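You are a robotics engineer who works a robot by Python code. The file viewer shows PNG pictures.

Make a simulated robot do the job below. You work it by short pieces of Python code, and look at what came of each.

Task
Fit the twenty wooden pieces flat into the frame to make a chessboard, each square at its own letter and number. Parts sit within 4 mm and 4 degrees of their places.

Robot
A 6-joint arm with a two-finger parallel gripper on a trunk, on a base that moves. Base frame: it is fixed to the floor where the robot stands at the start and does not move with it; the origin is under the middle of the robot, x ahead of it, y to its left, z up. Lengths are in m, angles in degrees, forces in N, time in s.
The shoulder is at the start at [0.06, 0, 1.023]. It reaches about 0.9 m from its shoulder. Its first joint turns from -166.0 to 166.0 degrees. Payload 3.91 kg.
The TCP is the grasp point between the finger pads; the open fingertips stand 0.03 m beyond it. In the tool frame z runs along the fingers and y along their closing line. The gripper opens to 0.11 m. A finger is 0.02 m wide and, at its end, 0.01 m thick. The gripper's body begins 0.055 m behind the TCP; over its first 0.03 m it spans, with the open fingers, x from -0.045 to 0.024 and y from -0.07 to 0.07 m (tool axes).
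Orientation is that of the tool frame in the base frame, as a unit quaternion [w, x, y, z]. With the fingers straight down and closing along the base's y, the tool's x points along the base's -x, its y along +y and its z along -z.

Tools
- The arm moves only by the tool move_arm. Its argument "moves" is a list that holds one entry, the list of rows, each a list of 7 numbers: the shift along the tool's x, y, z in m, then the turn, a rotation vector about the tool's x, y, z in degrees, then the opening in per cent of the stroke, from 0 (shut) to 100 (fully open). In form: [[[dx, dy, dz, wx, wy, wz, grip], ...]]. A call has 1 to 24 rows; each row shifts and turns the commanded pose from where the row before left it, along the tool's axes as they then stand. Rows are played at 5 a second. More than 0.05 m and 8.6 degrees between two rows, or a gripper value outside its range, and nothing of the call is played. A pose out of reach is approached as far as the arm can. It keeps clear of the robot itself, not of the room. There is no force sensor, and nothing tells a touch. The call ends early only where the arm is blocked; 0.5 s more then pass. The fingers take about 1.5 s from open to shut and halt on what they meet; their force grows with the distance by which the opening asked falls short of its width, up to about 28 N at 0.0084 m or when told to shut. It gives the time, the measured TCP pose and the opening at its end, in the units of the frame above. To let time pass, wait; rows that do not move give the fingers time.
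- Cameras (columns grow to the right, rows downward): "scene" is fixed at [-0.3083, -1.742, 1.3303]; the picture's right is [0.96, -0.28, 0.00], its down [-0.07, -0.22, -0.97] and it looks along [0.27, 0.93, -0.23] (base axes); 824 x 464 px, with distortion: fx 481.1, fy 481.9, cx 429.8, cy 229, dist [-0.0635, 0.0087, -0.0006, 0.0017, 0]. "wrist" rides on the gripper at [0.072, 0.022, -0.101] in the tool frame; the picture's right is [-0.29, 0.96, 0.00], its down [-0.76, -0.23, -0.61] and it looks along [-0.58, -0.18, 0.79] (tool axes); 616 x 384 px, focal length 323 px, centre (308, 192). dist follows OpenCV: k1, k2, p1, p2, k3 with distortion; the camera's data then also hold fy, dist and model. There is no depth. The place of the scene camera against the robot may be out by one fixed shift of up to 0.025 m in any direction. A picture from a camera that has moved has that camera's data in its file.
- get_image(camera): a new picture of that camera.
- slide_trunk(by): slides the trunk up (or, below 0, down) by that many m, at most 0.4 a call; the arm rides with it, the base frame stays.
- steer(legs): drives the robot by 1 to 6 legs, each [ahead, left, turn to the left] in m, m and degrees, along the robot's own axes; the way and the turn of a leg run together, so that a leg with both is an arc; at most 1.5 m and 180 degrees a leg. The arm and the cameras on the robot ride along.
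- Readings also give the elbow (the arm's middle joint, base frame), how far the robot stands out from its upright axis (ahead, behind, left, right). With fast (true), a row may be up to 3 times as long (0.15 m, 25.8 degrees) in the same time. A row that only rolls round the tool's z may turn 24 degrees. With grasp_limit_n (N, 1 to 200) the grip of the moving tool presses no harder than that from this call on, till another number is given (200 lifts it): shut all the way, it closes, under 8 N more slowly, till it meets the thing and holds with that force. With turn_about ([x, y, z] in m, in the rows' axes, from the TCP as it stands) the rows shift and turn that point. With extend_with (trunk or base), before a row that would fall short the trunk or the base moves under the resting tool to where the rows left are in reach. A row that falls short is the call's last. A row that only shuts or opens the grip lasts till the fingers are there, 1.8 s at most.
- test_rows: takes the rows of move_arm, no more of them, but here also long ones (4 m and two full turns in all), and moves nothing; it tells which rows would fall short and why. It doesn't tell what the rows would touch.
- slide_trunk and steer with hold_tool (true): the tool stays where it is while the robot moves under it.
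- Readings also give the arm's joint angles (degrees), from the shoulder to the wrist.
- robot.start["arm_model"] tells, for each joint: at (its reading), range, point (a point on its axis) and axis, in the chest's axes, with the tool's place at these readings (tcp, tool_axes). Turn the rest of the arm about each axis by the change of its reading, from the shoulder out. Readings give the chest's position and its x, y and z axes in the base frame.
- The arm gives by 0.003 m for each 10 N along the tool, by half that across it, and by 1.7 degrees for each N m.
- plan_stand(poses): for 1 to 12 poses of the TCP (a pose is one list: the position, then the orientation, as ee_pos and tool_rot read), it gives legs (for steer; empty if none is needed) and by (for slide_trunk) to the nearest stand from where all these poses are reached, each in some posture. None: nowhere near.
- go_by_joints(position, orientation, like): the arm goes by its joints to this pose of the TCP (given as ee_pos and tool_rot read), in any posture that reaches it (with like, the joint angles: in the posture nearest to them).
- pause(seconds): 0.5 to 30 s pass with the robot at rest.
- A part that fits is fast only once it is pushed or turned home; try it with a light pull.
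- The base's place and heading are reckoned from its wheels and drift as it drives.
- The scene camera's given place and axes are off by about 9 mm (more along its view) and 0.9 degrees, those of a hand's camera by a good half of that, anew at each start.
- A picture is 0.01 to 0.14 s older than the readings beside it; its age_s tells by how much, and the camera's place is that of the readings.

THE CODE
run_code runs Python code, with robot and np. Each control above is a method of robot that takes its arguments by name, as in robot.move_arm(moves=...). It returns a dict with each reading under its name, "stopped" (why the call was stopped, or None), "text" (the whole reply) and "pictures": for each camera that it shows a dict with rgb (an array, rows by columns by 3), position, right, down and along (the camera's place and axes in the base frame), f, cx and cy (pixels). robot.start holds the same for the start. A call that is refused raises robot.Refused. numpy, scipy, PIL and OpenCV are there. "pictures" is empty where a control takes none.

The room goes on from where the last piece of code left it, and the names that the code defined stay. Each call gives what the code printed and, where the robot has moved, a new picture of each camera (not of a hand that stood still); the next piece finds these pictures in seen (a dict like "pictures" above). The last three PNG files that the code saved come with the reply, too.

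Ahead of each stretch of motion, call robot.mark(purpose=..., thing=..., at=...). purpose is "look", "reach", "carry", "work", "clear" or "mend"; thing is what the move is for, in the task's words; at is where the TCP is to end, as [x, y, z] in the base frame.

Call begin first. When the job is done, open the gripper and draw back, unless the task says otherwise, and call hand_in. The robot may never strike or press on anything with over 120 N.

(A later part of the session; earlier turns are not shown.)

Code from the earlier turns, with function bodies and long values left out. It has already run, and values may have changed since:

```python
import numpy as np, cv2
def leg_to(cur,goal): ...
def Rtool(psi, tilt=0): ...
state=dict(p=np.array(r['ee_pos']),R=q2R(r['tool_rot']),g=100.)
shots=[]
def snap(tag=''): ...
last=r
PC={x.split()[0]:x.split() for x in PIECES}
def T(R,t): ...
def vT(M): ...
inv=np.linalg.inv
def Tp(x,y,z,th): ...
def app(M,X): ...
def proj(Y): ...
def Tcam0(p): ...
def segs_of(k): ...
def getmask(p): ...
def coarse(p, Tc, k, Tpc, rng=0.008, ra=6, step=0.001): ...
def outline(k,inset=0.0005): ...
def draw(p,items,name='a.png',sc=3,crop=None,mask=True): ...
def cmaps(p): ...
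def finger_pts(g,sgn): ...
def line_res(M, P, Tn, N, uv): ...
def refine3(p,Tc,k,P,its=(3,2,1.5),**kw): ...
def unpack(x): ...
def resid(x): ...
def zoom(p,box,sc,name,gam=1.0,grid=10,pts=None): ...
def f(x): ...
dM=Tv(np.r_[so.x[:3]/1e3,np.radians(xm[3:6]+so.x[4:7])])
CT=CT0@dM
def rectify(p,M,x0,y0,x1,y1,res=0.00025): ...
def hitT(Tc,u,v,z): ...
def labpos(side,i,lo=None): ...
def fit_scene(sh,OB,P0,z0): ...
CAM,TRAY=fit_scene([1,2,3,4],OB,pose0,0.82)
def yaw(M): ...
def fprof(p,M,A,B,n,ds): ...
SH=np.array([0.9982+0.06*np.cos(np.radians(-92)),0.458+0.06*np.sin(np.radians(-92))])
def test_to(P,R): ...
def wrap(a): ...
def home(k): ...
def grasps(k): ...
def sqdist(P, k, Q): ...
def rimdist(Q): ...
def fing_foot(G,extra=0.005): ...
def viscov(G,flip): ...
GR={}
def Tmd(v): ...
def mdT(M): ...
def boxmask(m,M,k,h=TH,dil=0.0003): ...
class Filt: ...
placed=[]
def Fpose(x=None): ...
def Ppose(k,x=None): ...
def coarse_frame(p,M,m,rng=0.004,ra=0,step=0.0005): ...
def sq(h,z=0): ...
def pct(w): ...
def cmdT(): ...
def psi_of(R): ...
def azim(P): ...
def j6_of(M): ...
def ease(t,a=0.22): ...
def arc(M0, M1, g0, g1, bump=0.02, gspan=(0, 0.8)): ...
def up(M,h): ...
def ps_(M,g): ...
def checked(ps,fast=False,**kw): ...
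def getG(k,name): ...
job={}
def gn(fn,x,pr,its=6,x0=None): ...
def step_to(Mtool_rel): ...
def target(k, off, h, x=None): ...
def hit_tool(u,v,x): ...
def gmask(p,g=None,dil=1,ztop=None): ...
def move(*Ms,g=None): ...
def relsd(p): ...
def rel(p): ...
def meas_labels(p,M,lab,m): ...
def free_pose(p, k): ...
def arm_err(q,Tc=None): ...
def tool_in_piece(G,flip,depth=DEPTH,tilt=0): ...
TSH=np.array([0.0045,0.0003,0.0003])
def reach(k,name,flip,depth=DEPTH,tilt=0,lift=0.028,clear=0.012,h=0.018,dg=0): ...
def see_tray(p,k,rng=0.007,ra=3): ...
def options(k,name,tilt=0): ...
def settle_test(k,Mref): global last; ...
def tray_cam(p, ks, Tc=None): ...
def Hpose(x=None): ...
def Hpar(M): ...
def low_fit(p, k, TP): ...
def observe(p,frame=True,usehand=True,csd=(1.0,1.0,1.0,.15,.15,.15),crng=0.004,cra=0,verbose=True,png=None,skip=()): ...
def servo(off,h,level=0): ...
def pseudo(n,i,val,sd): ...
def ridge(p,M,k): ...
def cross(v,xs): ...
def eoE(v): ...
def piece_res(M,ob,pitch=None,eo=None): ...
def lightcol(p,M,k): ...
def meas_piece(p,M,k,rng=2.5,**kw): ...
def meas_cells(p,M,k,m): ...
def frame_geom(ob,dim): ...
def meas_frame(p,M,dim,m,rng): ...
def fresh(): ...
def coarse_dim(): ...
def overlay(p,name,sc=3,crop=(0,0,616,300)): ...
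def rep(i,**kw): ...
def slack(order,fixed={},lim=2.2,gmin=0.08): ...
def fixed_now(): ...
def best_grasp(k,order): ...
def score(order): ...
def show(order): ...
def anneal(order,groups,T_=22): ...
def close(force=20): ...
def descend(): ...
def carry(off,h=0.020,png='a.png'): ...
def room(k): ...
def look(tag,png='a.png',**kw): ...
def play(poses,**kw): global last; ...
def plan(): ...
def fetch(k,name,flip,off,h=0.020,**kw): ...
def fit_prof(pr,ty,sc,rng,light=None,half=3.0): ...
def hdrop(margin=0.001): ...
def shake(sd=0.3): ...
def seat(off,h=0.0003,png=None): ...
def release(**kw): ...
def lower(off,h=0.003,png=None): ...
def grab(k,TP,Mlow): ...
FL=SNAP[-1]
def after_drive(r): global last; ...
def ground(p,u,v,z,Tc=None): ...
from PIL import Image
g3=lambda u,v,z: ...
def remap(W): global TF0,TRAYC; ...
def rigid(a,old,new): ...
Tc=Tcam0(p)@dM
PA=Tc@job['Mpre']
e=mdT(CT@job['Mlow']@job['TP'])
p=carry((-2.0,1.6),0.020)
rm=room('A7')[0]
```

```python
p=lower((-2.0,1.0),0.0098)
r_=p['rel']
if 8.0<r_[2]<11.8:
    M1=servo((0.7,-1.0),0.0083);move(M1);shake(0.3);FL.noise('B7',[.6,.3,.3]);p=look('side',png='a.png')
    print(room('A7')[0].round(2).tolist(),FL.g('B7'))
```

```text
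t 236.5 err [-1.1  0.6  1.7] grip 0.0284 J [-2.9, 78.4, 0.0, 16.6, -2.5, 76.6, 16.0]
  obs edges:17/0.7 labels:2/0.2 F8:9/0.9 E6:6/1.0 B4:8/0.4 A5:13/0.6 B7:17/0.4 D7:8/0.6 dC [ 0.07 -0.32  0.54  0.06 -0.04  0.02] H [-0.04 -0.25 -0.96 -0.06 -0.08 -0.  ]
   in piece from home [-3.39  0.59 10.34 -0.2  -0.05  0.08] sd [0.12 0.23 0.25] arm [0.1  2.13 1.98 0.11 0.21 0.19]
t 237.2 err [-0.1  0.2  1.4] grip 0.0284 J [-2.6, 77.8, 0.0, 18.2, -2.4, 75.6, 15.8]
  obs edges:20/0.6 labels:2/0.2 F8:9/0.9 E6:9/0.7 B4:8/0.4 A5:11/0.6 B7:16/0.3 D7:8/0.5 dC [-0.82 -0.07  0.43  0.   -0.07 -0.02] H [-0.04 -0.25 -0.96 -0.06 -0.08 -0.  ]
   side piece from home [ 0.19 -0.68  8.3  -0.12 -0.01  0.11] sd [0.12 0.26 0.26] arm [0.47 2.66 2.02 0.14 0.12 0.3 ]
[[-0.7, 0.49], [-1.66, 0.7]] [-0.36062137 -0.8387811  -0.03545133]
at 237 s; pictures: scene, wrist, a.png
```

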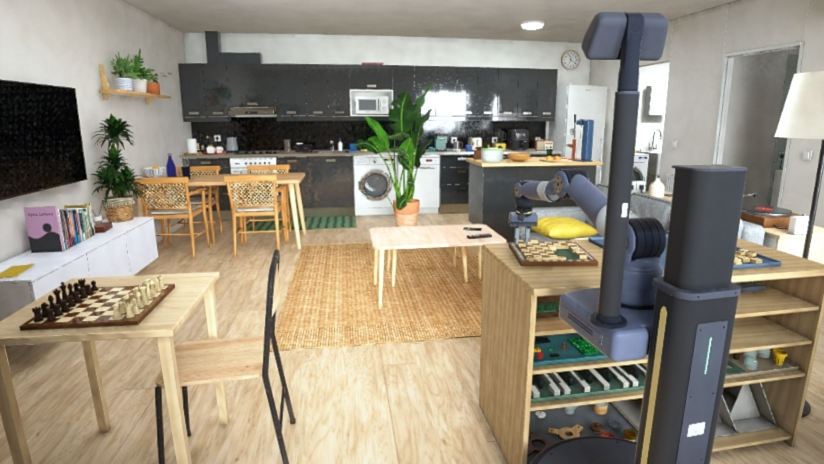

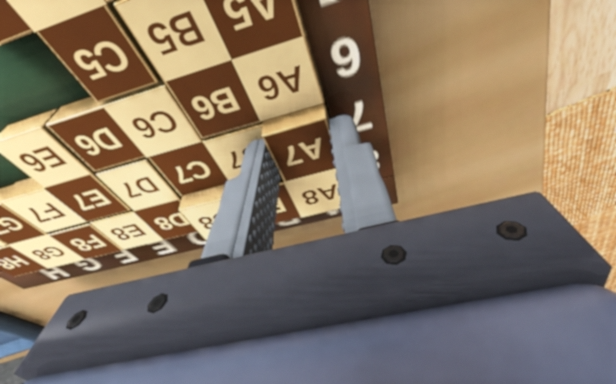

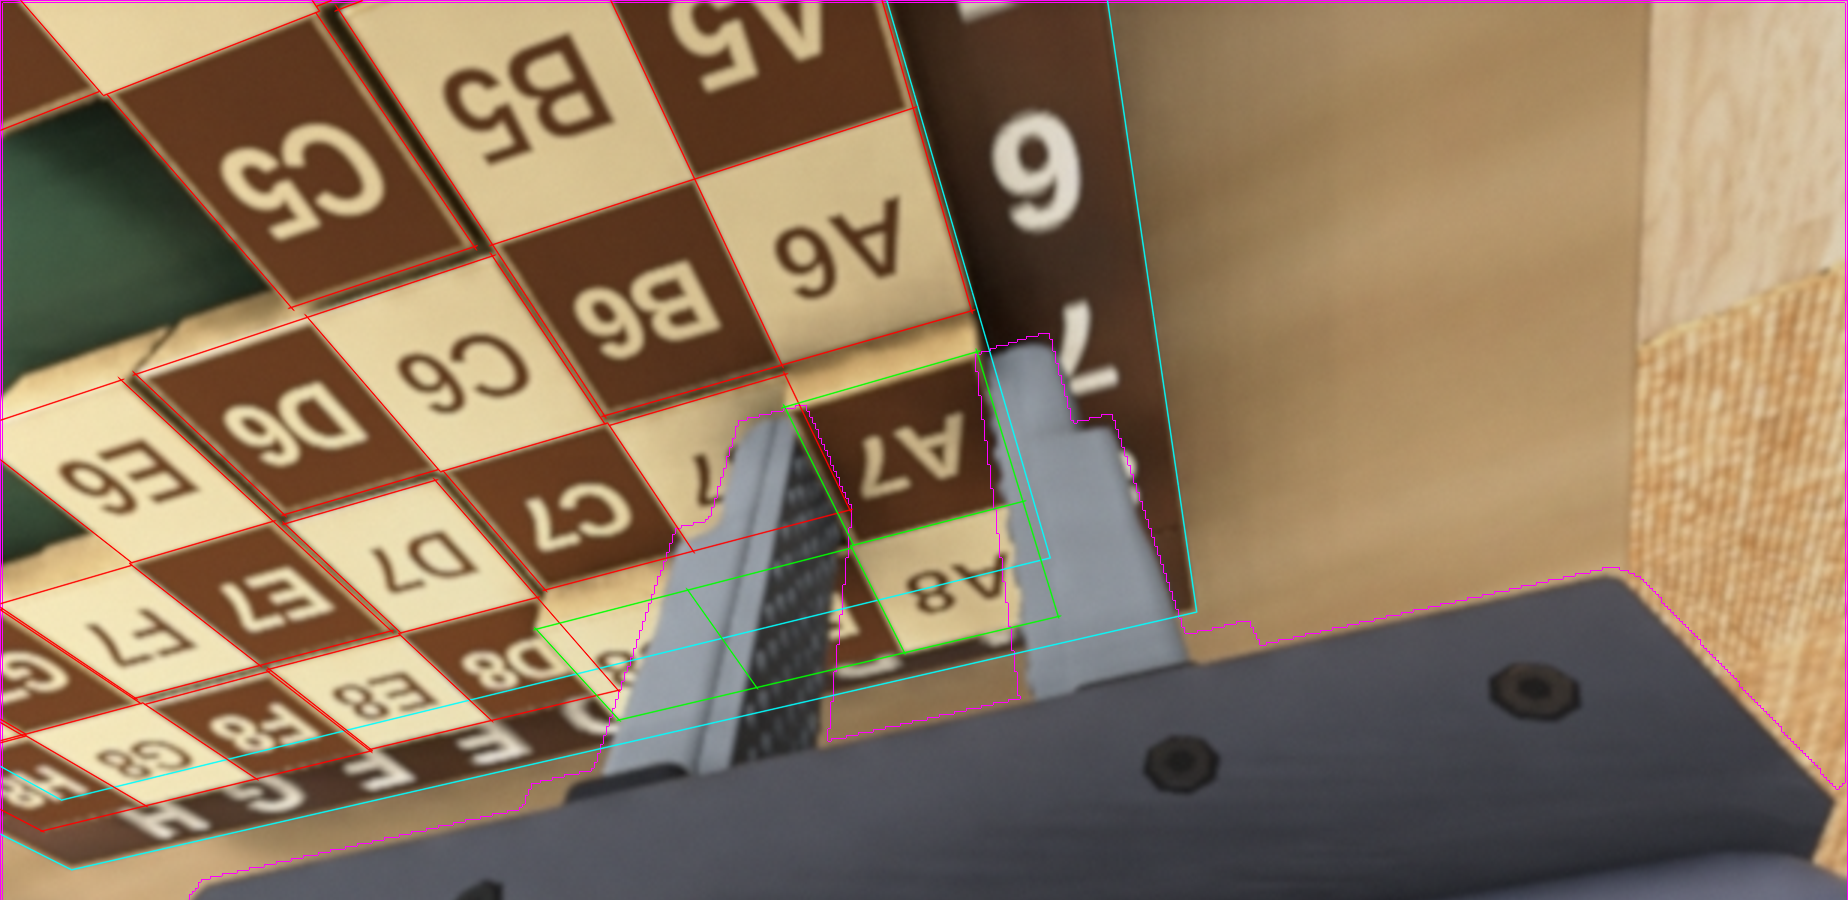

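```python
M1=servo((1.0,-0.9),0.0077);move(M1);shake(0.2);FL.noise('B7',[.6,.3,.3]);p=look('down',png=None)
r_=p['rel']
if r_[0]>0.2 and r_[1]<-0.2 and arm_err(p)[2]<3.0: print(release(png='a.png'))
```

```text
t 237.7 err [-0.   1.5  2.3] grip 0.0284 J [-2.5, 77.7, 0.0, 18.4, -2.5, 75.5, 16.2]
  !! piece moved in the hand? 8 [-0.17 -0.15  0.59 -0.14 -1.46 -0.16]
  obs edges:20/0.5 labels:2/0.1 F8:11/0.8 E6:8/0.8 B4:9/0.4 A5:13/0.6 B7:13/0.4 D7:7/0.5 dC [-0.62  0.02  0.36 -0.06 -0.   -0.  ] H [-0.04 -0.25 -0.96 -0.06 -0.08 -0.  ]
   down piece from home [ 1.7  -1.18  7.98 -0.17 -0.02 -0.4 ] sd [0.13 0.25 0.25] arm [ 0.29  2.3   2.34  0.14  0.19 -0.09]
t 238.3 err [-0.2  1.5  2.4] grip 0.0367 J [-2.5, 77.5, 0.0, 18.8, -2.5, 75.1, 16.2]
  obs edges:18/0.6 labels:2/0.0 F8:10/1.0 E6:9/0.8 B4:9/0.4 A5:15/0.6 B7:14/0.5 D7:8/0.5 A7:12/0.8 dC [ 0.87 -0.09  0.85 -0.07  0.   -0.03] 
  laid A7 [ 1.5  -1.28 -0.45] free fit [ 1.63 -0.84 -0.63  0.4  -0.18 -0.88] sd z,tilt [0.62 0.47 0.36] 15 0.27 zp [8.] arm [ 0.29  1.56  2.31  0.07 -0.   -0.06]
  all {'F8': [0.9, 0.6, 0.2], 'H5': [1.0, 1.1, 0.2], 'A1': [-0.9, -0.9, -0.3], 'C1': [-0.2, -0.6, 0.1], 'B2': [1.4, -1.1, -0.1], 'D2': [0.8, -1.5, -0.2], 'A3': [-0.4, -0.3, -0.0], 'H2': [0.0, -0.6, -0.0], 'E6': [1.4, -0.8, -0.0], 'B4': [1.0, -1.8, -0.1], 'A5': [-0.4, -1.5, -0.5], 'B7': [0.9, -1.2, -0.3], 'D7': [1.3, 0.0, -0.1], 'A7': [1.5, -1.3, -0.5]} [119.97 146.03   6.52   1.  ]
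True
at 238 s; pictures: scene, wrist, a.png
```

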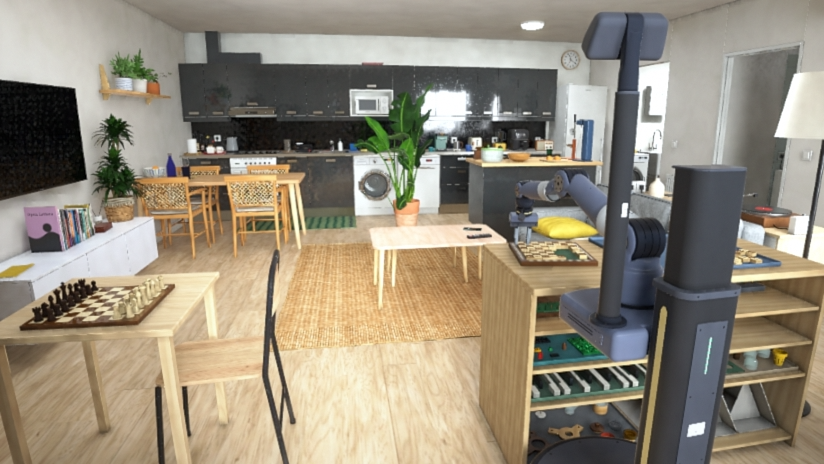

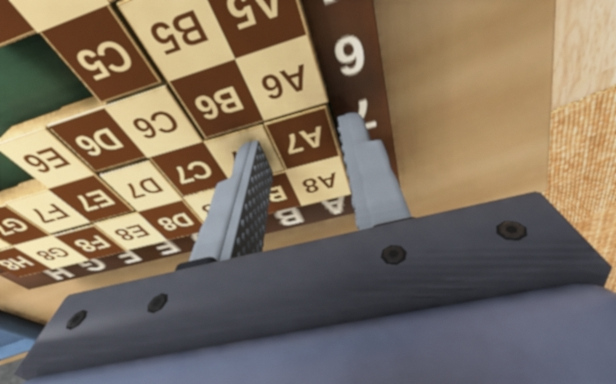

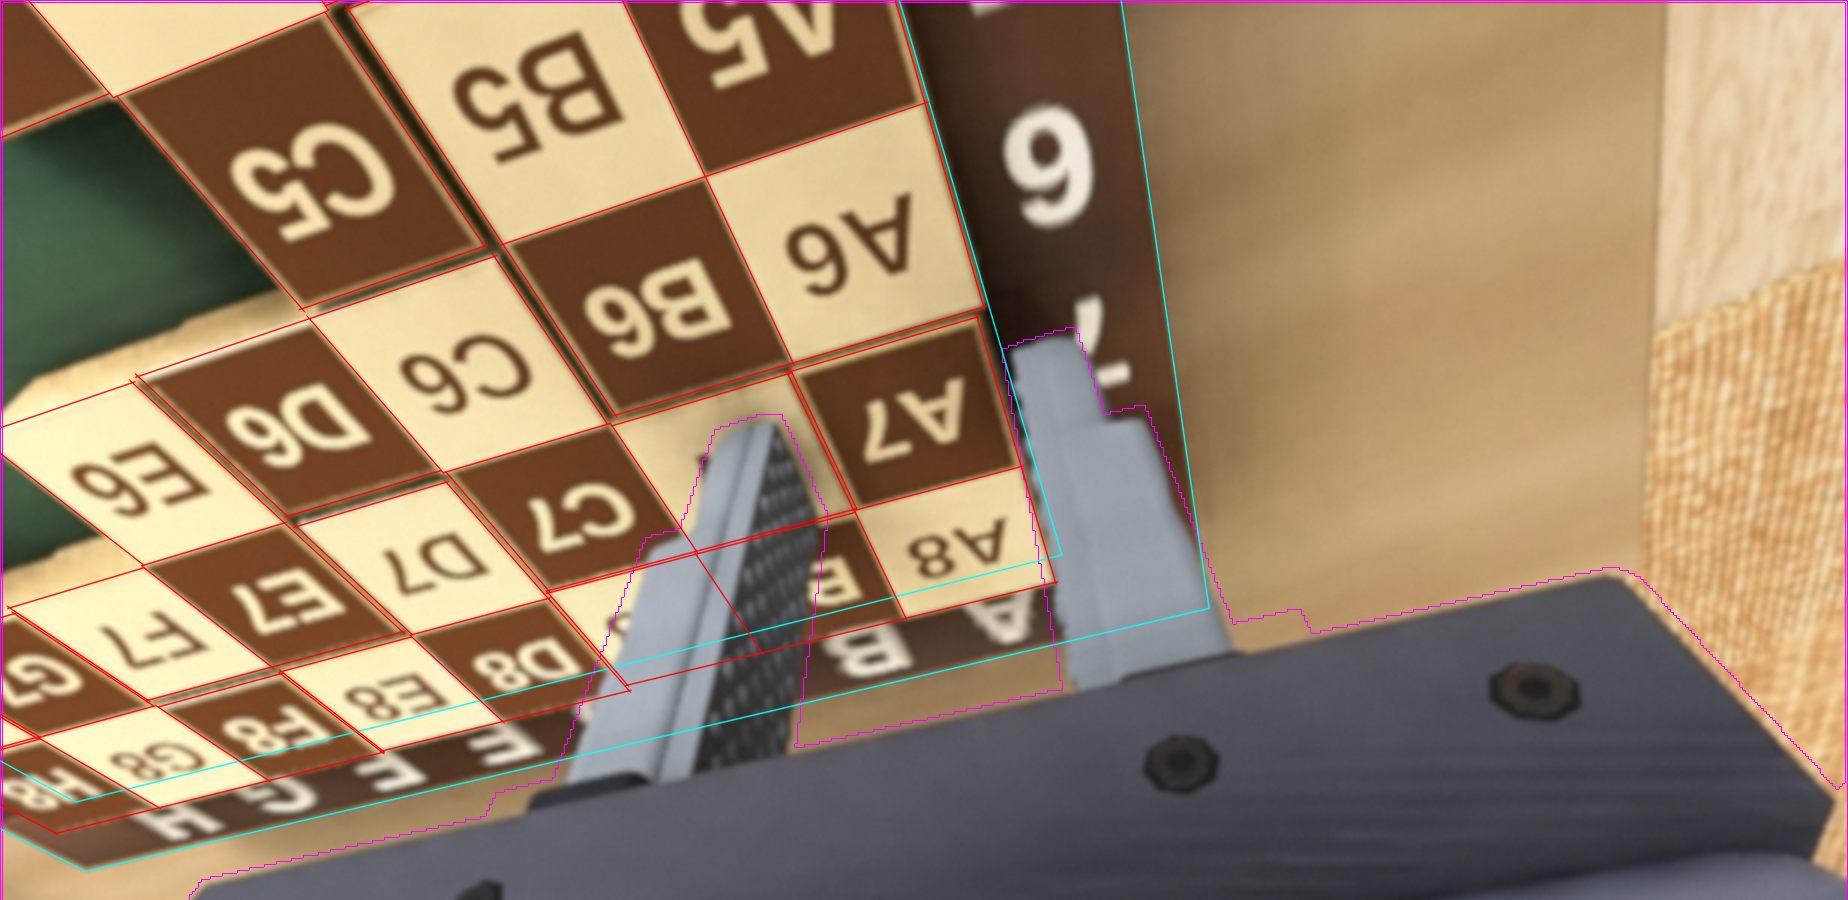

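```python
TSH[:]=(0.0012,0.004,0.0)
rest=['E3','F5','H4','F1','G1','F4']
al=np.array([np.cos(np.radians(-9.3)),np.sin(np.radians(-9.3))]);SH0=SH.copy()
for i,k in enumerate(rest):
    print('==',k,PC[k],TRAY[k][:2,3].round(3),round(yaw(TRAY[k]),1))
    for n,G in GR[k].items():
        bl=[b for b in G['bl'] if b in placed or b in rest[:i]]
        near={o:round(float(d)*1e3,1) for o,d in G['near'].items() if o in rest[i+1:] and d<0.012}
        out=[]
        for s in (0.28,0.33,0.38):
            SH[:]=SH0+s*al;TP=tool_in_piece(G,0,0.005,0);a=T(np.eye(3),TSH)@TRAY[k]@TP;b=Fpose()@target(k,(0,0),0)@TP
            out.append('%.3f/%.3f'%(np.linalg.norm(a[:2,3]-SH),np.linalg.norm(b[:2,3]-SH)))
        SH[:]=SH0+0.33*al;js=[]
        for f in(0,1):
            TP=tool_in_piece(G,f,0.005,0);js.append('f%d %.0f>%.0f vis %d %.2f'%(f,j6_of(TRAY[k]@TP),j6_of(Fpose()@target(k,(0,0),0)@TP),*G['vis'][f]))
        print('  ',n,'over',bl,'near',near,'rim %.1f'%(G['rim']*1e3),out,js)
SH[:]=SH0
```

```text
== E3 ['E3', 'E4', 'E5', 'D5'] [ 1.428 -0.304] -148.8
Traceback (most recent call last):
  File "code109", line 6, in <module>
    for n,G in GR[k].items():
               ^^^^^^^^^^^
AttributeError: 'list' object has no attribute 'items'
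at 238 s; pictures: none, as the robot has not moved
```

```python
SH[:]=SH0
for i,k in enumerate(rest):
    print('==',k,PC[k],TRAY[k][:2,3].round(3),round(yaw(TRAY[k]),1))
    for G in GR[k]:
        n=G['name'];bl=[b for b in G['bl'] if b in placed or b in rest[:i]]
        near={o:round(float(d)*1e3,1) for o,d in G['near'].items() if o in rest[i+1:] and d<0.012}
        out=[]
        for s in (0.28,0.33,0.38):
            SH[:]=SH0+s*al;TP=tool_in_piece(G,0,0.005,0);a=T(np.eye(3),TSH)@TRAY[k]@TP;b=Fpose()@target(k,(0,0),0)@TP
            out.append('%.3f/%.3f'%(np.linalg.norm(a[:2,3]-SH),np.linalg.norm(b[:2,3]-SH)))
        SH[:]=SH0+0.33*al;js=[]
        for f in(0,1):
            TP=tool_in_piece(G,f,0.005,0);js.append('f%d %.0f>%.0f vis %d %.2f'%(f,j6_of(TRAY[k]@TP),j6_of(Fpose()@target(k,(0,0),0)@TP),*G['vis'][f]))
        print('  ',n,'over',bl,'near',near,'rim %.1f'%(G['rim']*1e3),out,js)
SH[:]=SH0
```

```text
== E3 ['E3', 'E4', 'E5', 'D5'] [ 1.428 -0.304] -148.8
   x:E3 over ['D2'] near {} rim 94.9 ['0.742/0.624', '0.714/0.645', '0.687/0.669'] ['f0 106>37 vis 5 0.77', 'f1 -74>-143 vis 13 0.17']
   x:E4 over ['B4'] near {} rim 75.7 ['0.736/0.649', '0.706/0.669', '0.678/0.692'] ['f0 104>36 vis 13 0.14', 'f1 -76>-144 vis 16 0.13']
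   x:E5+D5 over ['B4'] near {} rim 33.4 ['0.746/0.683', '0.714/0.702', '0.684/0.725'] ['f0 101>35 vis 17 0.12', 'f1 -79>-145 vis 13 0.46']
   x:E3+E4 over ['B4', 'D2'] near {} rim 85.3 ['0.739/0.636', '0.710/0.657', '0.682/0.681'] ['f0 105>36 vis 7 0.22', 'f1 -75>-144 vis 16 0.16']
   y:D5 over ['B7', 'B4'] near {} rim 35.8 ['0.761/0.691', '0.729/0.711', '0.699/0.735'] ['f0 -169>126 vis 7 0.46', 'f1 11>-54 vis 16 0.10']
   y:E3+E4+E5 over ['E6'] near {} rim 58.8 ['0.736/0.649', '0.706/0.669', '0.678/0.692'] ['f0 -166>126 vis 21 0.11', 'f1 14>-54 vis 21 0.20']
== F5 ['F5', 'F6', 'G6'] [ 1.407 -0.489] -91.9
   x:F5 over ['E3'] near {'G1': 6.3} rim 30.3 ['0.606/0.660', '0.569/0.678', '0.534/0.698'] ['f0 36>32 vis 5 0.77', 'f1 -144>-148 vis 13 0.13']
   x:F6+G6 over ['E6', 'H5'] near {'G1': 6.5} rim 4.4 ['0.623/0.680', '0.585/0.696', '0.548/0.714'] ['f0 33>30 vis 15 0.15', 'f1 -147>-150 vis 15 0.29']
   y:F5+F6 over ['E6'] near {'F1': 7.3} rim 47.1 ['0.618/0.674', '0.581/0.690', '0.545/0.710'] ['f0 125>121 vis 13 0.45', 'f1 -55>-59 vis 15 0.15']
   y:G6 over ['F8'] near {} rim 21.3 ['0.616/0.674', '0.576/0.688', '0.539/0.706'] ['f0 122>119 vis 13 0.19', 'f1 -58>-61 vis 7 0.28']
== H4 ['H4', 'G4', 'G5'] [ 1.476 -0.414] -172.9
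   x:H4+G4 over [] near {'G1': 7.2} rim -7.8 ['0.714/0.613', '0.678/0.629', '0.644/0.647'] ['f0 118>30 vis 13 0.46', 'f1 -62>-150 vis 15 0.15']
   x:G5 over ['F5', 'H5'] near {} rim -16.0 ['0.716/0.647', '0.678/0.662', '0.642/0.681'] ['f0 116>30 vis 13 0.19', 'f1 -64>-150 vis 7 0.28']
   y:G4+G5 over ['F5'] near {} rim -2.6 ['0.722/0.633', '0.684/0.649', '0.649/0.668'] ['f0 -153>120 vis 15 0.30', 'f1 27>-60 vis 15 0.15']
   y:H4 over ['H2', 'H5'] near {} rim 34.5 ['0.701/0.607', '0.665/0.621', '0.631/0.639'] ['f0 -151>119 vis 13 0.13', 'f1 29>-61 vis 4 0.82']
== F1 ['F1', 'F2', 'E2'] [ 1.315 -0.49 ] 86.2
   x:F1 over ['C1'] near {} rim 18.6 ['0.560/0.557', '0.525/0.579', '0.492/0.605'] ['f0 -139>38 vis 7 0.28', 'f1 41>-142 vis 13 0.19']
   x:F2+E2 over ['D2'] near {} rim -14.2 ['0.527/0.591', '0.492/0.612', '0.460/0.637'] ['f0 -138>38 vis 15 0.15', 'f1 42>-142 vis 13 0.45']
   y:E2 over ['C1', 'E3'] near {} rim 3.4 ['0.518/0.599', '0.482/0.621', '0.449/0.647'] ['f0 -49>129 vis 5 0.77', 'f1 131>-51 vis 13 0.13']
   y:F1+F2 over [] near {} rim 33.2 ['0.548/0.570', '0.514/0.591', '0.481/0.616'] ['f0 -48>127 vis 15 0.15', 'f1 132>-53 vis 15 0.29']
== G1 ['G1', 'G2', 'H1'] [ 1.392 -0.418] 88.4
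   x:G1+H1 over ['F1'] near {} rim 82.0 ['0.654/0.534', '0.620/0.552', '0.588/0.575'] ['f0 -140>35 vis 13 0.45', 'f1 40>-145 vis 15 0.15']
   x:G2 over ['H2', 'F1'] near {} rim 78.0 ['0.621/0.567', '0.587/0.586', '0.556/0.608'] ['f0 -139>34 vis 13 0.19', 'f1 41>-146 vis 7 0.28']
   y:G1+G2 over [] near {} rim 70.8 ['0.633/0.554', '0.599/0.573', '0.566/0.596'] ['f0 -50>125 vis 15 0.29', 'f1 130>-55 vis 15 0.15']
   y:H1 over ['H2'] near {} rim 74.6 ['0.663/0.526', '0.630/0.544', '0.598/0.566'] ['f0 -49>123 vis 13 0.13', 'f1 131>-57 vis 5 0.77']
== F4 ['F4', 'F3', 'G3'] [ 1.119 -0.445] 2.6
   x:F3+G3 over ['H2', 'E3'] near {} rim 22.5 ['0.424/0.600', '0.403/0.619', '0.387/0.641'] ['f0 -33>34 vis 13 0.46', 'f1 147>-146 vis 15 0.15']
   x:F4 over ['H4', 'E3'] near {} rim 51.9 ['0.438/0.634', '0.421/0.652', '0.408/0.674'] ['f0 -29>33 vis 13 0.19', 'f1 151>-147 vis 7 0.28']
   y:F4+F3 over ['F5', 'F1'] near {} rim 7.4 ['0.426/0.621', '0.408/0.640', '0.395/0.662'] ['f0 60>124 vis 15 0.30', 'f1 -120>-56 vis 15 0.15']
   y:G3 over ['G1', 'H4'] near {} rim 13.6 ['0.433/0.593', '0.411/0.611', '0.394/0.632'] ['f0 55>123 vis 13 0.13', 'f1 -125>-57 vis 4 0.82']
at 238 s; pictures: none, as the robot has not moved
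```

```python
M0=cmdT();M1=T(Rtool(31.2,2),[1.015,-0.36,0.965])
robot.mark(purpose='clear',thing='wooden piece A7-A8-B8-C8',at=M1[:3,3].round(4).tolist())
ps,fast=arc(up(M0,0.028),M1,state['g'],pct(0.089+0.012),bump=0.02,gspan=(0.2,0.8))
checked([ps_(up(M0,0.008),state['g']),ps_(up(M0,0.028),state['g'])]+ps,fast)
p_a=snap('before shift');p_a['cmd']=cmdT();print(last['stands out'])
cur=last['robot x, y, heading'];goal=[cur[0]+0.35*al[0]-0.003*0.16,cur[1]+0.35*al[1]-0.003,cur[2]]
L=leg_to(cur,goal);print(L)
robot.mark(purpose='reach',thing='wooden piece E3-E4-E5-D5',at=[1.36,-0.42,0.965])
after_drive(robot.steer(legs=[L]))
p=snap('after shift');p['cmd']=cmdT()
Image.fromarray(p_a['rgb']).resize((1232,768),Image.BICUBIC).save('b.png')
```

```text
t 242.5 err [ 0.5 -0.3  0.9] grip 0.1011 J [41.1, 47.7, 0.0, 57.9, -0.3, 72.7, 11.5]
[0.549, 0.296, 0.296, 0.428]
[-0.01891255974766194, -0.34951298972626965, 0.0]
t 244.8 stopped None base [0.9327, -0.8622, 83.5] ee [1.3611, -0.4207, 0.9669] J [41.0, 47.6, 0.0, 57.9, -0.3, 72.7, 11.5]
at 245 s; pictures: scene, wrist, b.png
```

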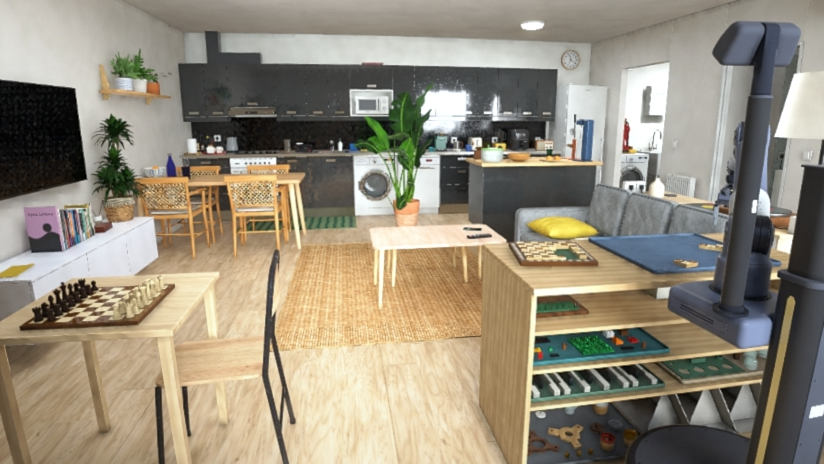

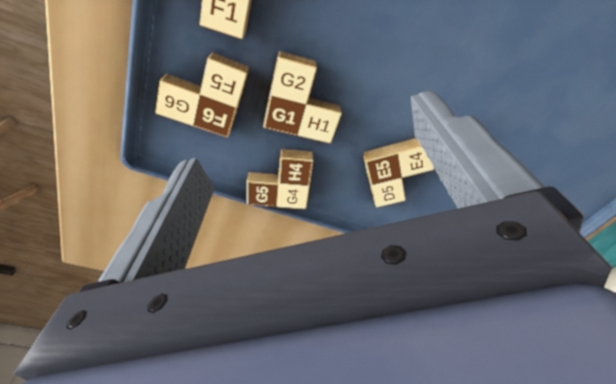

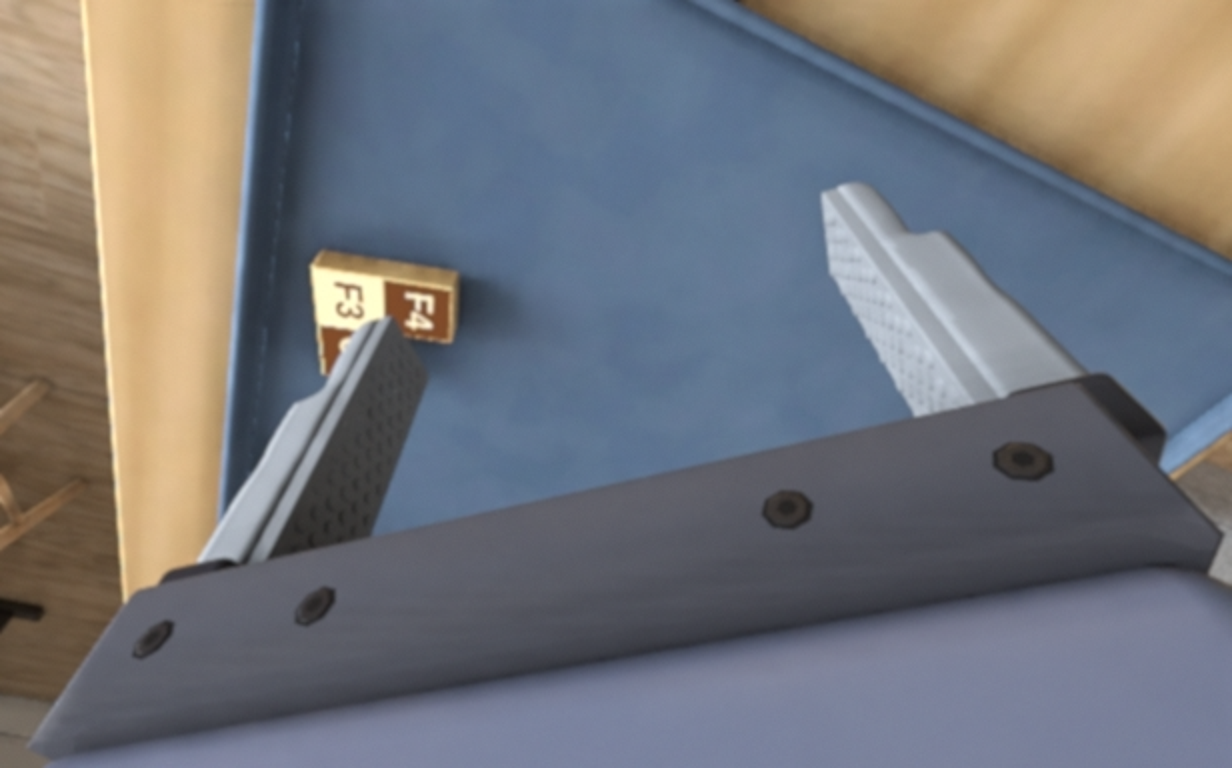

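```python
def edge_pts(p,rows,u0,u1):
    # shelf edge: strongest dark-to-bright step along each row
    out=[];g=p['rgb'].astype(float)[:,:,0]
    for v in rows:
        r=g[v-1:v+2].mean(0);d=r[u0+1:u1+1]-r[u0-1:u1-1];i=int(np.argmax(d));w=np.clip(d[max(i-1,0):i+2],0,None);u=u0+(np.arange(max(i-1,0),max(i-1,0)+len(w))*w).sum()/w.sum()
        out.append(ground(p,u,v,0.803))
    return np.array(out)
Ea=edge_pts(p_a,range(5,285,10),30,72);Eb=edge_pts(p,range(5,255,10),35,72)
ca=np.polyfit(Ea[:,0]-1.2,Ea[:,1],1);cb=np.polyfit(Eb[:,0]-1.2,Eb[:,1],1)
print('edge before',np.degrees(np.arctan(ca[0])).round(2),ca[1].round(4),Ea[[0,-1]].round(3),'after',np.degrees(np.arctan(cb[0])).round(2),cb[1].round(4),Eb[[0,-1]].round(3))
b=last['robot x, y, heading'];print('gap',(np.polyval(cb,b[0]-1.2)-b[1])*np.cos(np.arctan(cb[0]))-0.296)
pA=[s for s in shots if s['tag']=='pre A7'][0];NEW={};OLD={}
for q,ks,D in((pA,['F4','F1','F5'],OLD),(p_a,['F4'],OLD),(p,['F1','F5','G1','H4','E3'],NEW)):
    for k in ks:
        try: M=see_tray(q,k,rng=0.016,ra=6);D[k]=Tcam0(q)@dM@M
        except Exception as e: print(k,'failed')
```

```text
edge before -9.34 -0.5759 [[ 1.022 -0.547]
 [ 1.349 -0.601]] after -9.47 -0.576 [[ 1.368 -0.604]
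 [ 1.635 -0.649]]
gap 0.030304195222737085
  tray F4 score 0.87 vis 0.72 n 14 rms 0.09 world shift [1.6 5.3 0. ] 0.4
  tray F1 score 0.92 vis 0.96 n 16 rms 0.35 world shift [0.8 5.1 0.6] -0.3
  tray F5 score 0.83 vis 0.47 n 6 rms 0.05 world shift [-1.6  1.4  0.3] -6.9
  tray F4 score 0.79 vis 0.60 n 11 rms 0.08 world shift [0.9 4.5 0.9] 0.8
  tray F1 score 0.76 vis 0.20 n 4 rms 0.05 world shift [1.6 3.5 0.3] -0.3
F1 failed
  tray F5 score 0.93 vis 1.00 n 22 rms 0.15 world shift [-0.5  0.5  0. ] -6.7
  tray G1 score 0.90 vis 1.00 n 22 rms 0.15 world shift [ 1.9  3.9 -0.3] 0.3
  tray H4 score 0.70 vis 1.00 n 18 rms 0.09 world shift [ 1.8  3.9 -0.2] 0.2
  tray E3 score 0.80 vis 0.66 n 17 rms 0.18 world shift [0.6 3.4 1.1] -0.2
at 245 s; pictures: none, as the robot has not moved
```

```python
for k,M in {**{'F4':OLD['F4'],'F1':OLD['F1']},**NEW}.items(): TRAY[k]=Tp(M[0,3],M[1,3],0.8206,yaw(M))
TRAY['F1'][:2,3]+=(0.0005,-0.001);TRAY['F4'][:2,3]+=(0.0,-0.001)
TSH[:]=0
Tc=Tcam0(p)@dM
res=0.00025;xs=np.arange(1.27,1.58,res);ys=np.arange(-0.22,-0.58,-res);X,Y=np.meshgrid(xs,ys)
uv=proj(app(inv(Tc),np.c_[X.ravel(),Y.ravel(),np.full(X.size,0.8206)])).reshape(*X.shape,2).astype(np.float32)
im=cv2.remap(p['rgb'],uv[...,0],uv[...,1],cv2.INTER_CUBIC).copy()
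px=lambda P:(int((P[0]-xs[0])/res),int((ys[0]-P[1])/res))
def foot(k,n,clear,col):
    G=getG(k,n);W=TRAY[k]@tool_in_piece(G,0,0,0)
    for s in(-1,1):
        a=(G['w']+clear)/2
        q=[px(app(W,np.array([x,s*y,0.03]))) for x,y in((-.01,a),(.01,a),(.01,a+.01),(-.01,a+.01))]
        cv2.polylines(im,[np.array(q)],True,col,2)
foot('E3','y:E3+E4+E5',0.012,(255,0,0));foot('F5','x:F5',0.012,(255,0,0));foot('H4','x:H4+G4',0.008,(255,0,0));foot('H4','y:H4',0.012,(0,255,0));foot('H4','y:G4+G5',0.008,(255,255,0));foot('F1','y:F1+F2',0.012,(255,0,0))
Image.fromarray(im).save('a.png')
```

```text
at 245 s; pictures: a.png
```

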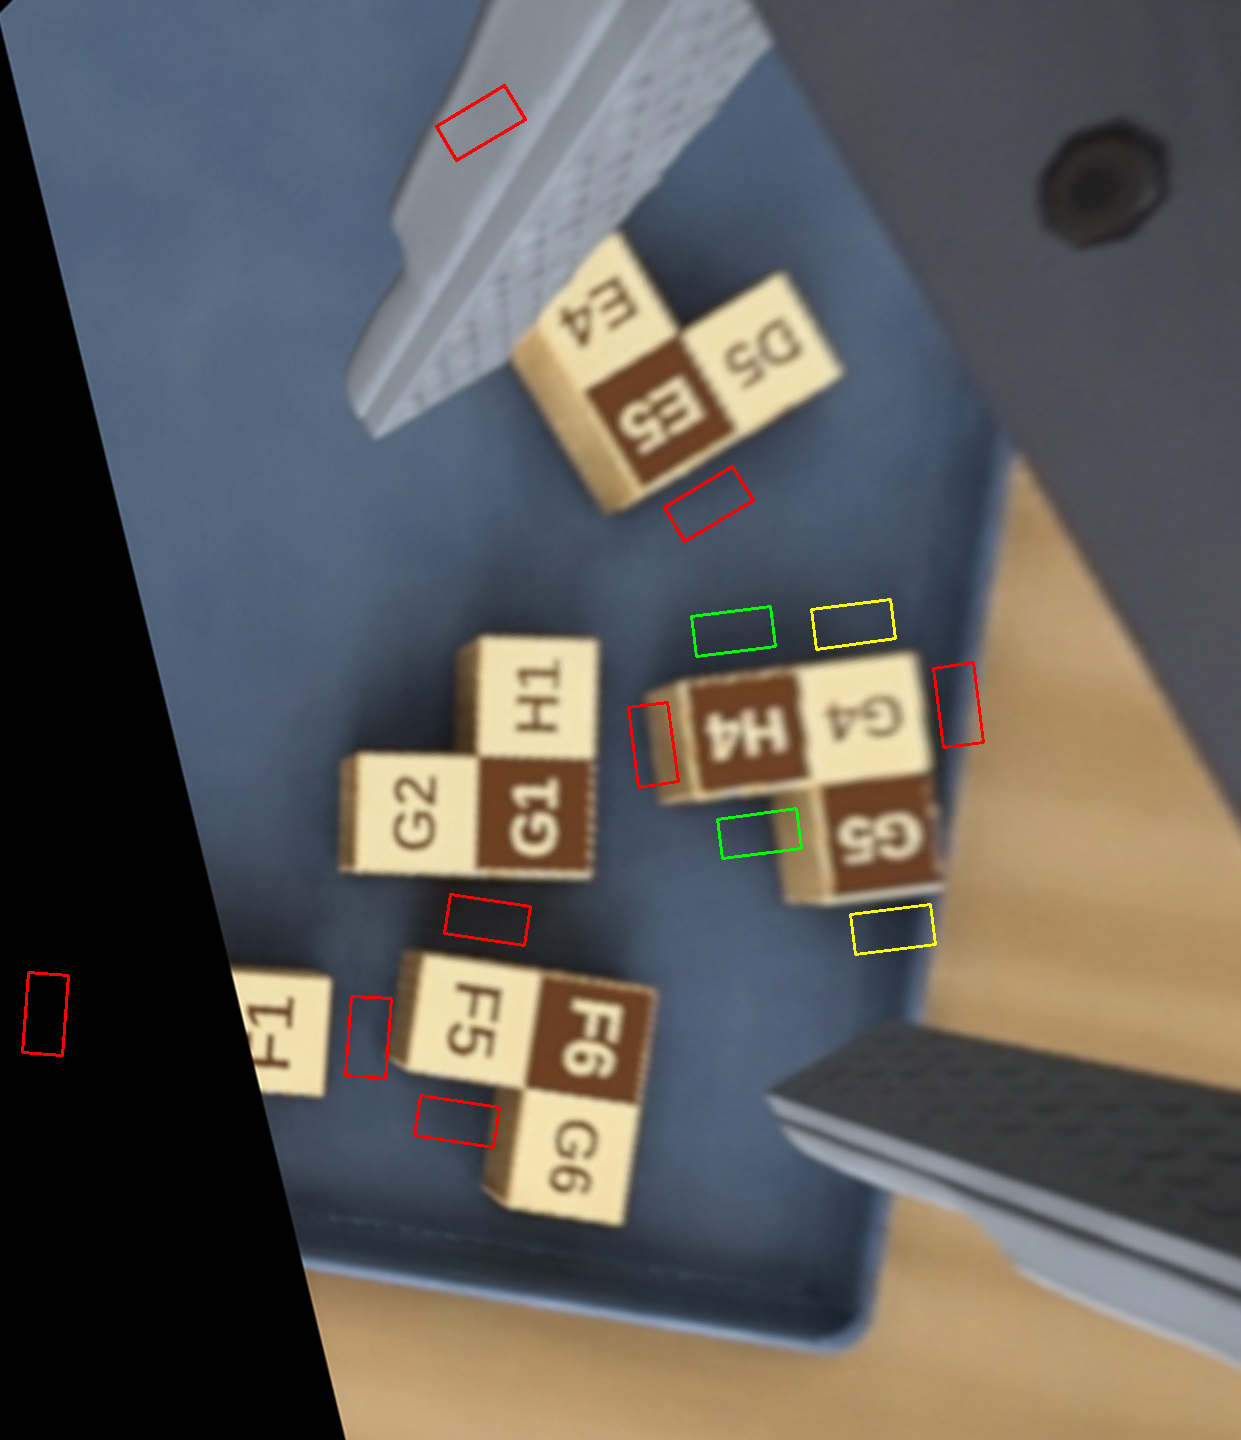

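```python
options('E3','y:E3+E4+E5',4);options('E3','y:E3+E4+E5',5)
p=reach('E3','y:E3+E4+E5',1,depth=0.004,tilt=5,lift=0)
p=descend();e=mdT(CT@job['Mlow']@job['TP'])
if e[2]<0.9: _=close()
```

```text
E3 y:E3+E4+E5 flip 0 j6 now 11 pick -165 place 127 wrist dist 0.711 0.690 vis 21 0.11
E3 y:E3+E4+E5 flip 1 j6 now 11 pick 16 place -53 wrist dist 0.680 0.671 vis 21 0.20
E3 y:E3+E4+E5 flip 0 j6 now 11 pick -165 place 127 wrist dist 0.715 0.693 vis 21 0.11
E3 y:E3+E4+E5 flip 1 j6 now 11 pick 16 place -53 wrist dist 0.676 0.668 vis 21 0.20
t 246.3 err [ 2.   1.  -1.6] grip 0.1011 J [36.5, 76.8, 0.0, 18.8, -1.2, 80.0, 16.3]
  tray E3 score 0.93 vis 1.00 n 31 rms 0.26 world shift [0.8 0.8 0.8] 0.2
t 247.3 err [ 2.1  2.5 -1.2] grip 0.1011 J [36.6, 78.1, 0.0, 19.5, -1.2, 77.8, 16.2]
  low n 27 rms 0.31 tool-frame error [ 0.52  0.37 -0.24  0.19 -0.42 -0.3 ]
t 248.2 err [ 1.6  2.9 -1. ] grip 0.0885 J [36.5, 77.8, 0.0, 20.2, -1.3, 77.2, 15.9]
  obs held:27/1.2  H [ 0.28 -0.1  -0.14 -0.21 -0.6   0.03]
at 248 s; pictures: scene, wrist
```

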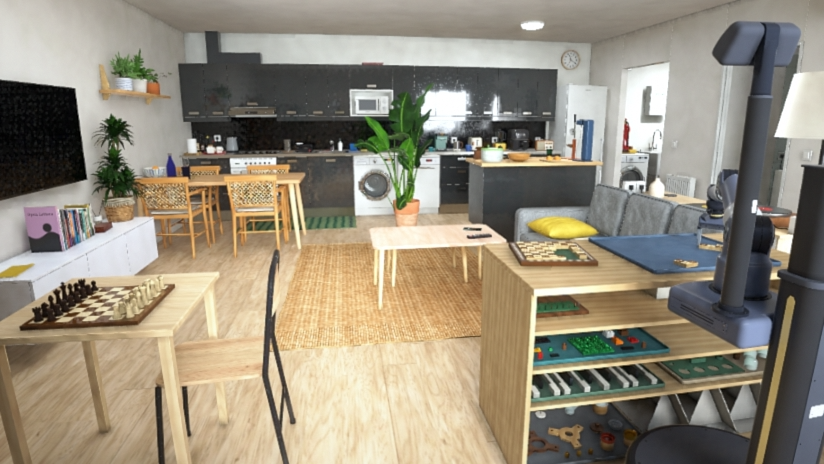

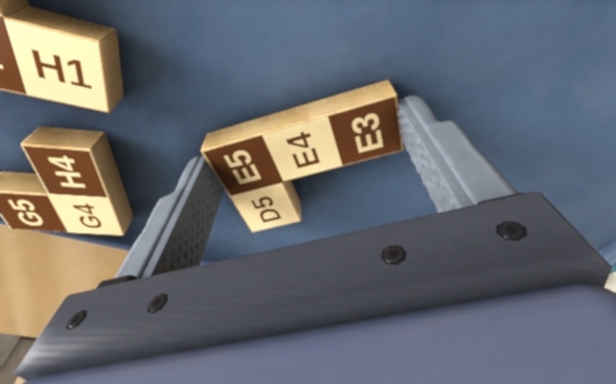

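```python
FL.noise('F',[2.5,2.5,1,.15,.15,.3]);BIAS=np.zeros(3)
p=carry((3.0,-1.5),0.022);rm=room('E3')[0];print(rm.round(2).tolist(),hdrop())
```

```text
t 253.3 err [ 0.6  3.1 -0.2] grip 0.0885 J [-22.8, 72.8, 0.0, 25.4, 3.9, 78.9, -55.4]
  obs held:27/0.7 edges:12/0.2 F8:14/0.4 H5:1/0.1 C1:10/0.6 D2:4/0.2 E6:10/0.7 B4:6/0.2 B7:2/0.8 D7:7/0.9 dC [-0.09 -0.28  0.36 -0.03  0.06  0.06] H [ 0.22 -0.06 -0.06 -0.28 -0.68  0.01]
   hover piece from home [ 1.35 -0.44 22.27 -0.25  0.49  0.19] sd [0.19 0.12 0.18] arm [ 1.29  0.54  0.86  0.15 -0.04  0.18]
[[0.34, 99.0], [-2.66, -0.53]] 0.005058324272627288
at 253 s; pictures: scene, wrist, a.png
```

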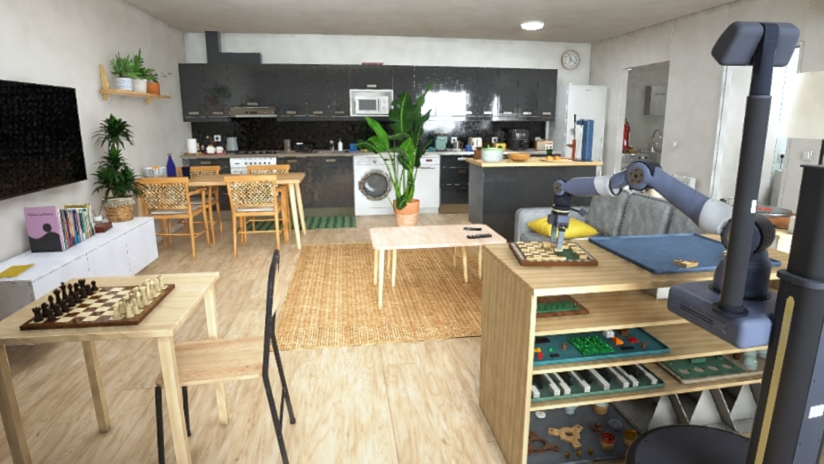

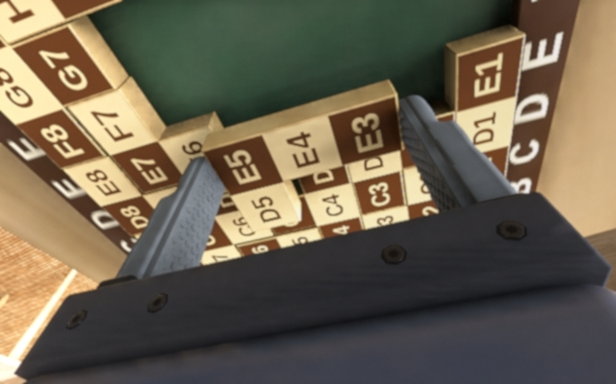

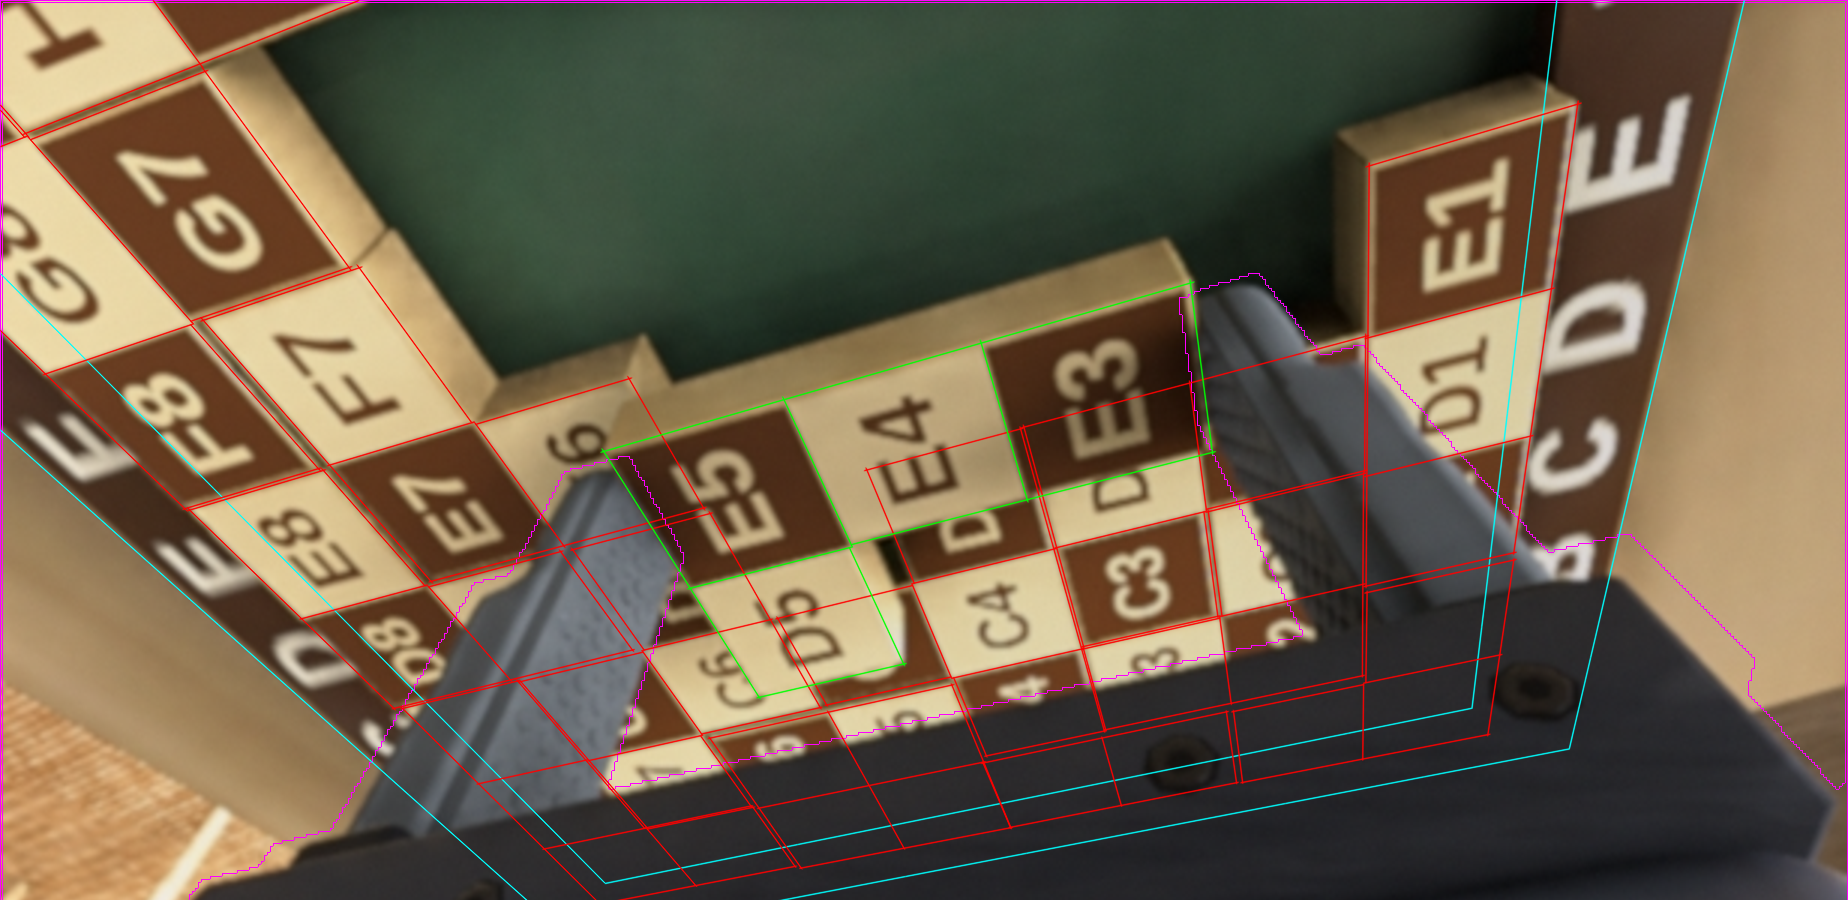

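```python
MEAN=np.array([0.6,0.5,1.0])
p=lower((3.0,-1.6),0.0172)
r_=p['rel'];rm=room('E3')[0];print(rm.round(2).tolist())
if rm[1,0]+0.5<r_[1]<rm[1,1]-0.5 and r_[0]>rm[0,0]+0.7:
    p=lower((3.0,rm[1].mean()),0.0085,png='a.png')
```

```text
t 254.4 err [ 0.7  2.  -0.6] grip 0.0885 J [-22.8, 72.9, 0.0, 26.3, 3.9, 78.0, -55.3]
  obs edges:12/0.2 F8:14/0.4 H5:2/0.4 C1:9/0.6 D2:8/0.9 E6:9/0.8 B4:4/0.3 B7:2/0.4 D7:7/0.9 dC [-1.14  0.91 -0.35 -0.04  0.03 -0.02] H [ 0.22 -0.06 -0.06 -0.28 -0.68  0.01]
   in piece from home [ 3.12 -0.83 16.51 -0.3   0.38  0.14] sd [0.19 0.11 0.18] arm [ 0.76  0.49 -0.17  0.08  0.07  0.29]
[[0.39, 99.0], [-2.69, -0.54]]
at 254 s; pictures: scene, wrist
```

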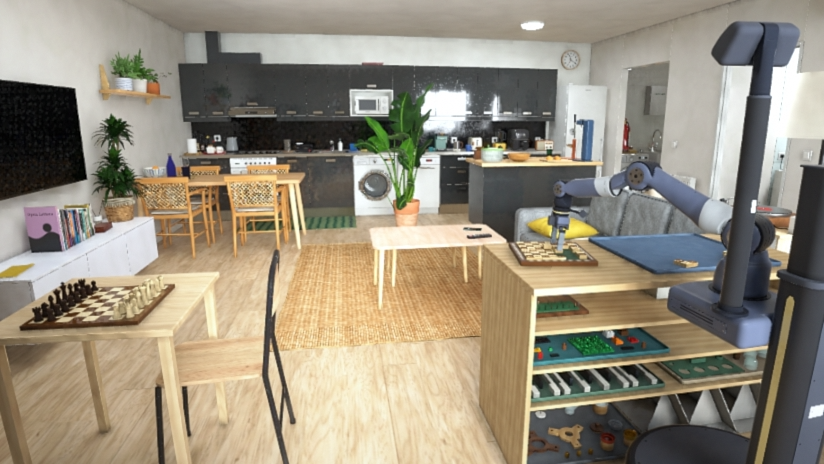

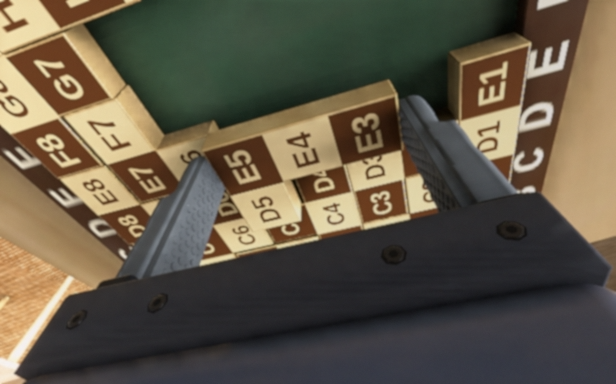

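```python
move(servo((3.0,-1.7),0.0163));p=look('above',png=None)
r_=p['rel'];rm=room('E3')[0];print(rm.round(2).tolist())
if rm[1,0]+0.45<r_[1]<rm[1,1]-0.45 and r_[0]>rm[0,0]+0.7:
    p=lower((3.0,rm[1].mean()),0.0085,png='a.png')
```

```text
t 255.8 err [0.9 3.  0.2] grip 0.0885 J [-22.8, 72.7, 0.0, 26.7, 3.8, 77.9, -54.8]
  obs edges:12/0.2 F8:14/0.3 H5:2/0.4 C1:10/0.6 D2:9/1.1 E6:6/0.6 B4:3/0.1 B7:3/0.3 D7:7/0.9 dC [ 1.45  0.07 -0.99 -0.03  0.08 -0.05] H [ 0.22 -0.06 -0.06 -0.28 -0.68  0.01]
   above piece from home [ 3.54 -1.78 16.93 -0.31  0.34 -0.35] sd [0.18 0.11 0.18] arm [ 1.02 -0.25  0.17  0.05  0.1  -0.1 ]
[[0.43, 99.0], [-2.7, -0.55]]
t 256.7 err [ 2.   1.4 -1.4] grip 0.0885 J [-22.8, 73.3, 0.0, 26.9, 3.8, 77.1, -55.4]
  !! piece moved in the hand? 29 [-0.07 -0.01 -0.14  0.16 -0.23 -0.03]
  obs edges:11/0.2 F8:12/0.4 H5:2/0.3 C1:9/0.6 D2:3/0.4 E6:7/0.7 B4:2/0.2 B7:1/0.7 D7:7/1.1 dC [-0.58  0.69 -0.19  0.03  0.11  0.03] H [ 0.22 -0.06 -0.06 -0.28 -0.68  0.01]
   in piece from home [ 3.84 -1.91  8.02 -0.38  0.23  0.13] sd [0.18 0.11 0.18] arm [ 0.23 -0.7  -0.42 -0.02  0.21  0.01]
at 257 s; pictures: scene, wrist, a.png
```

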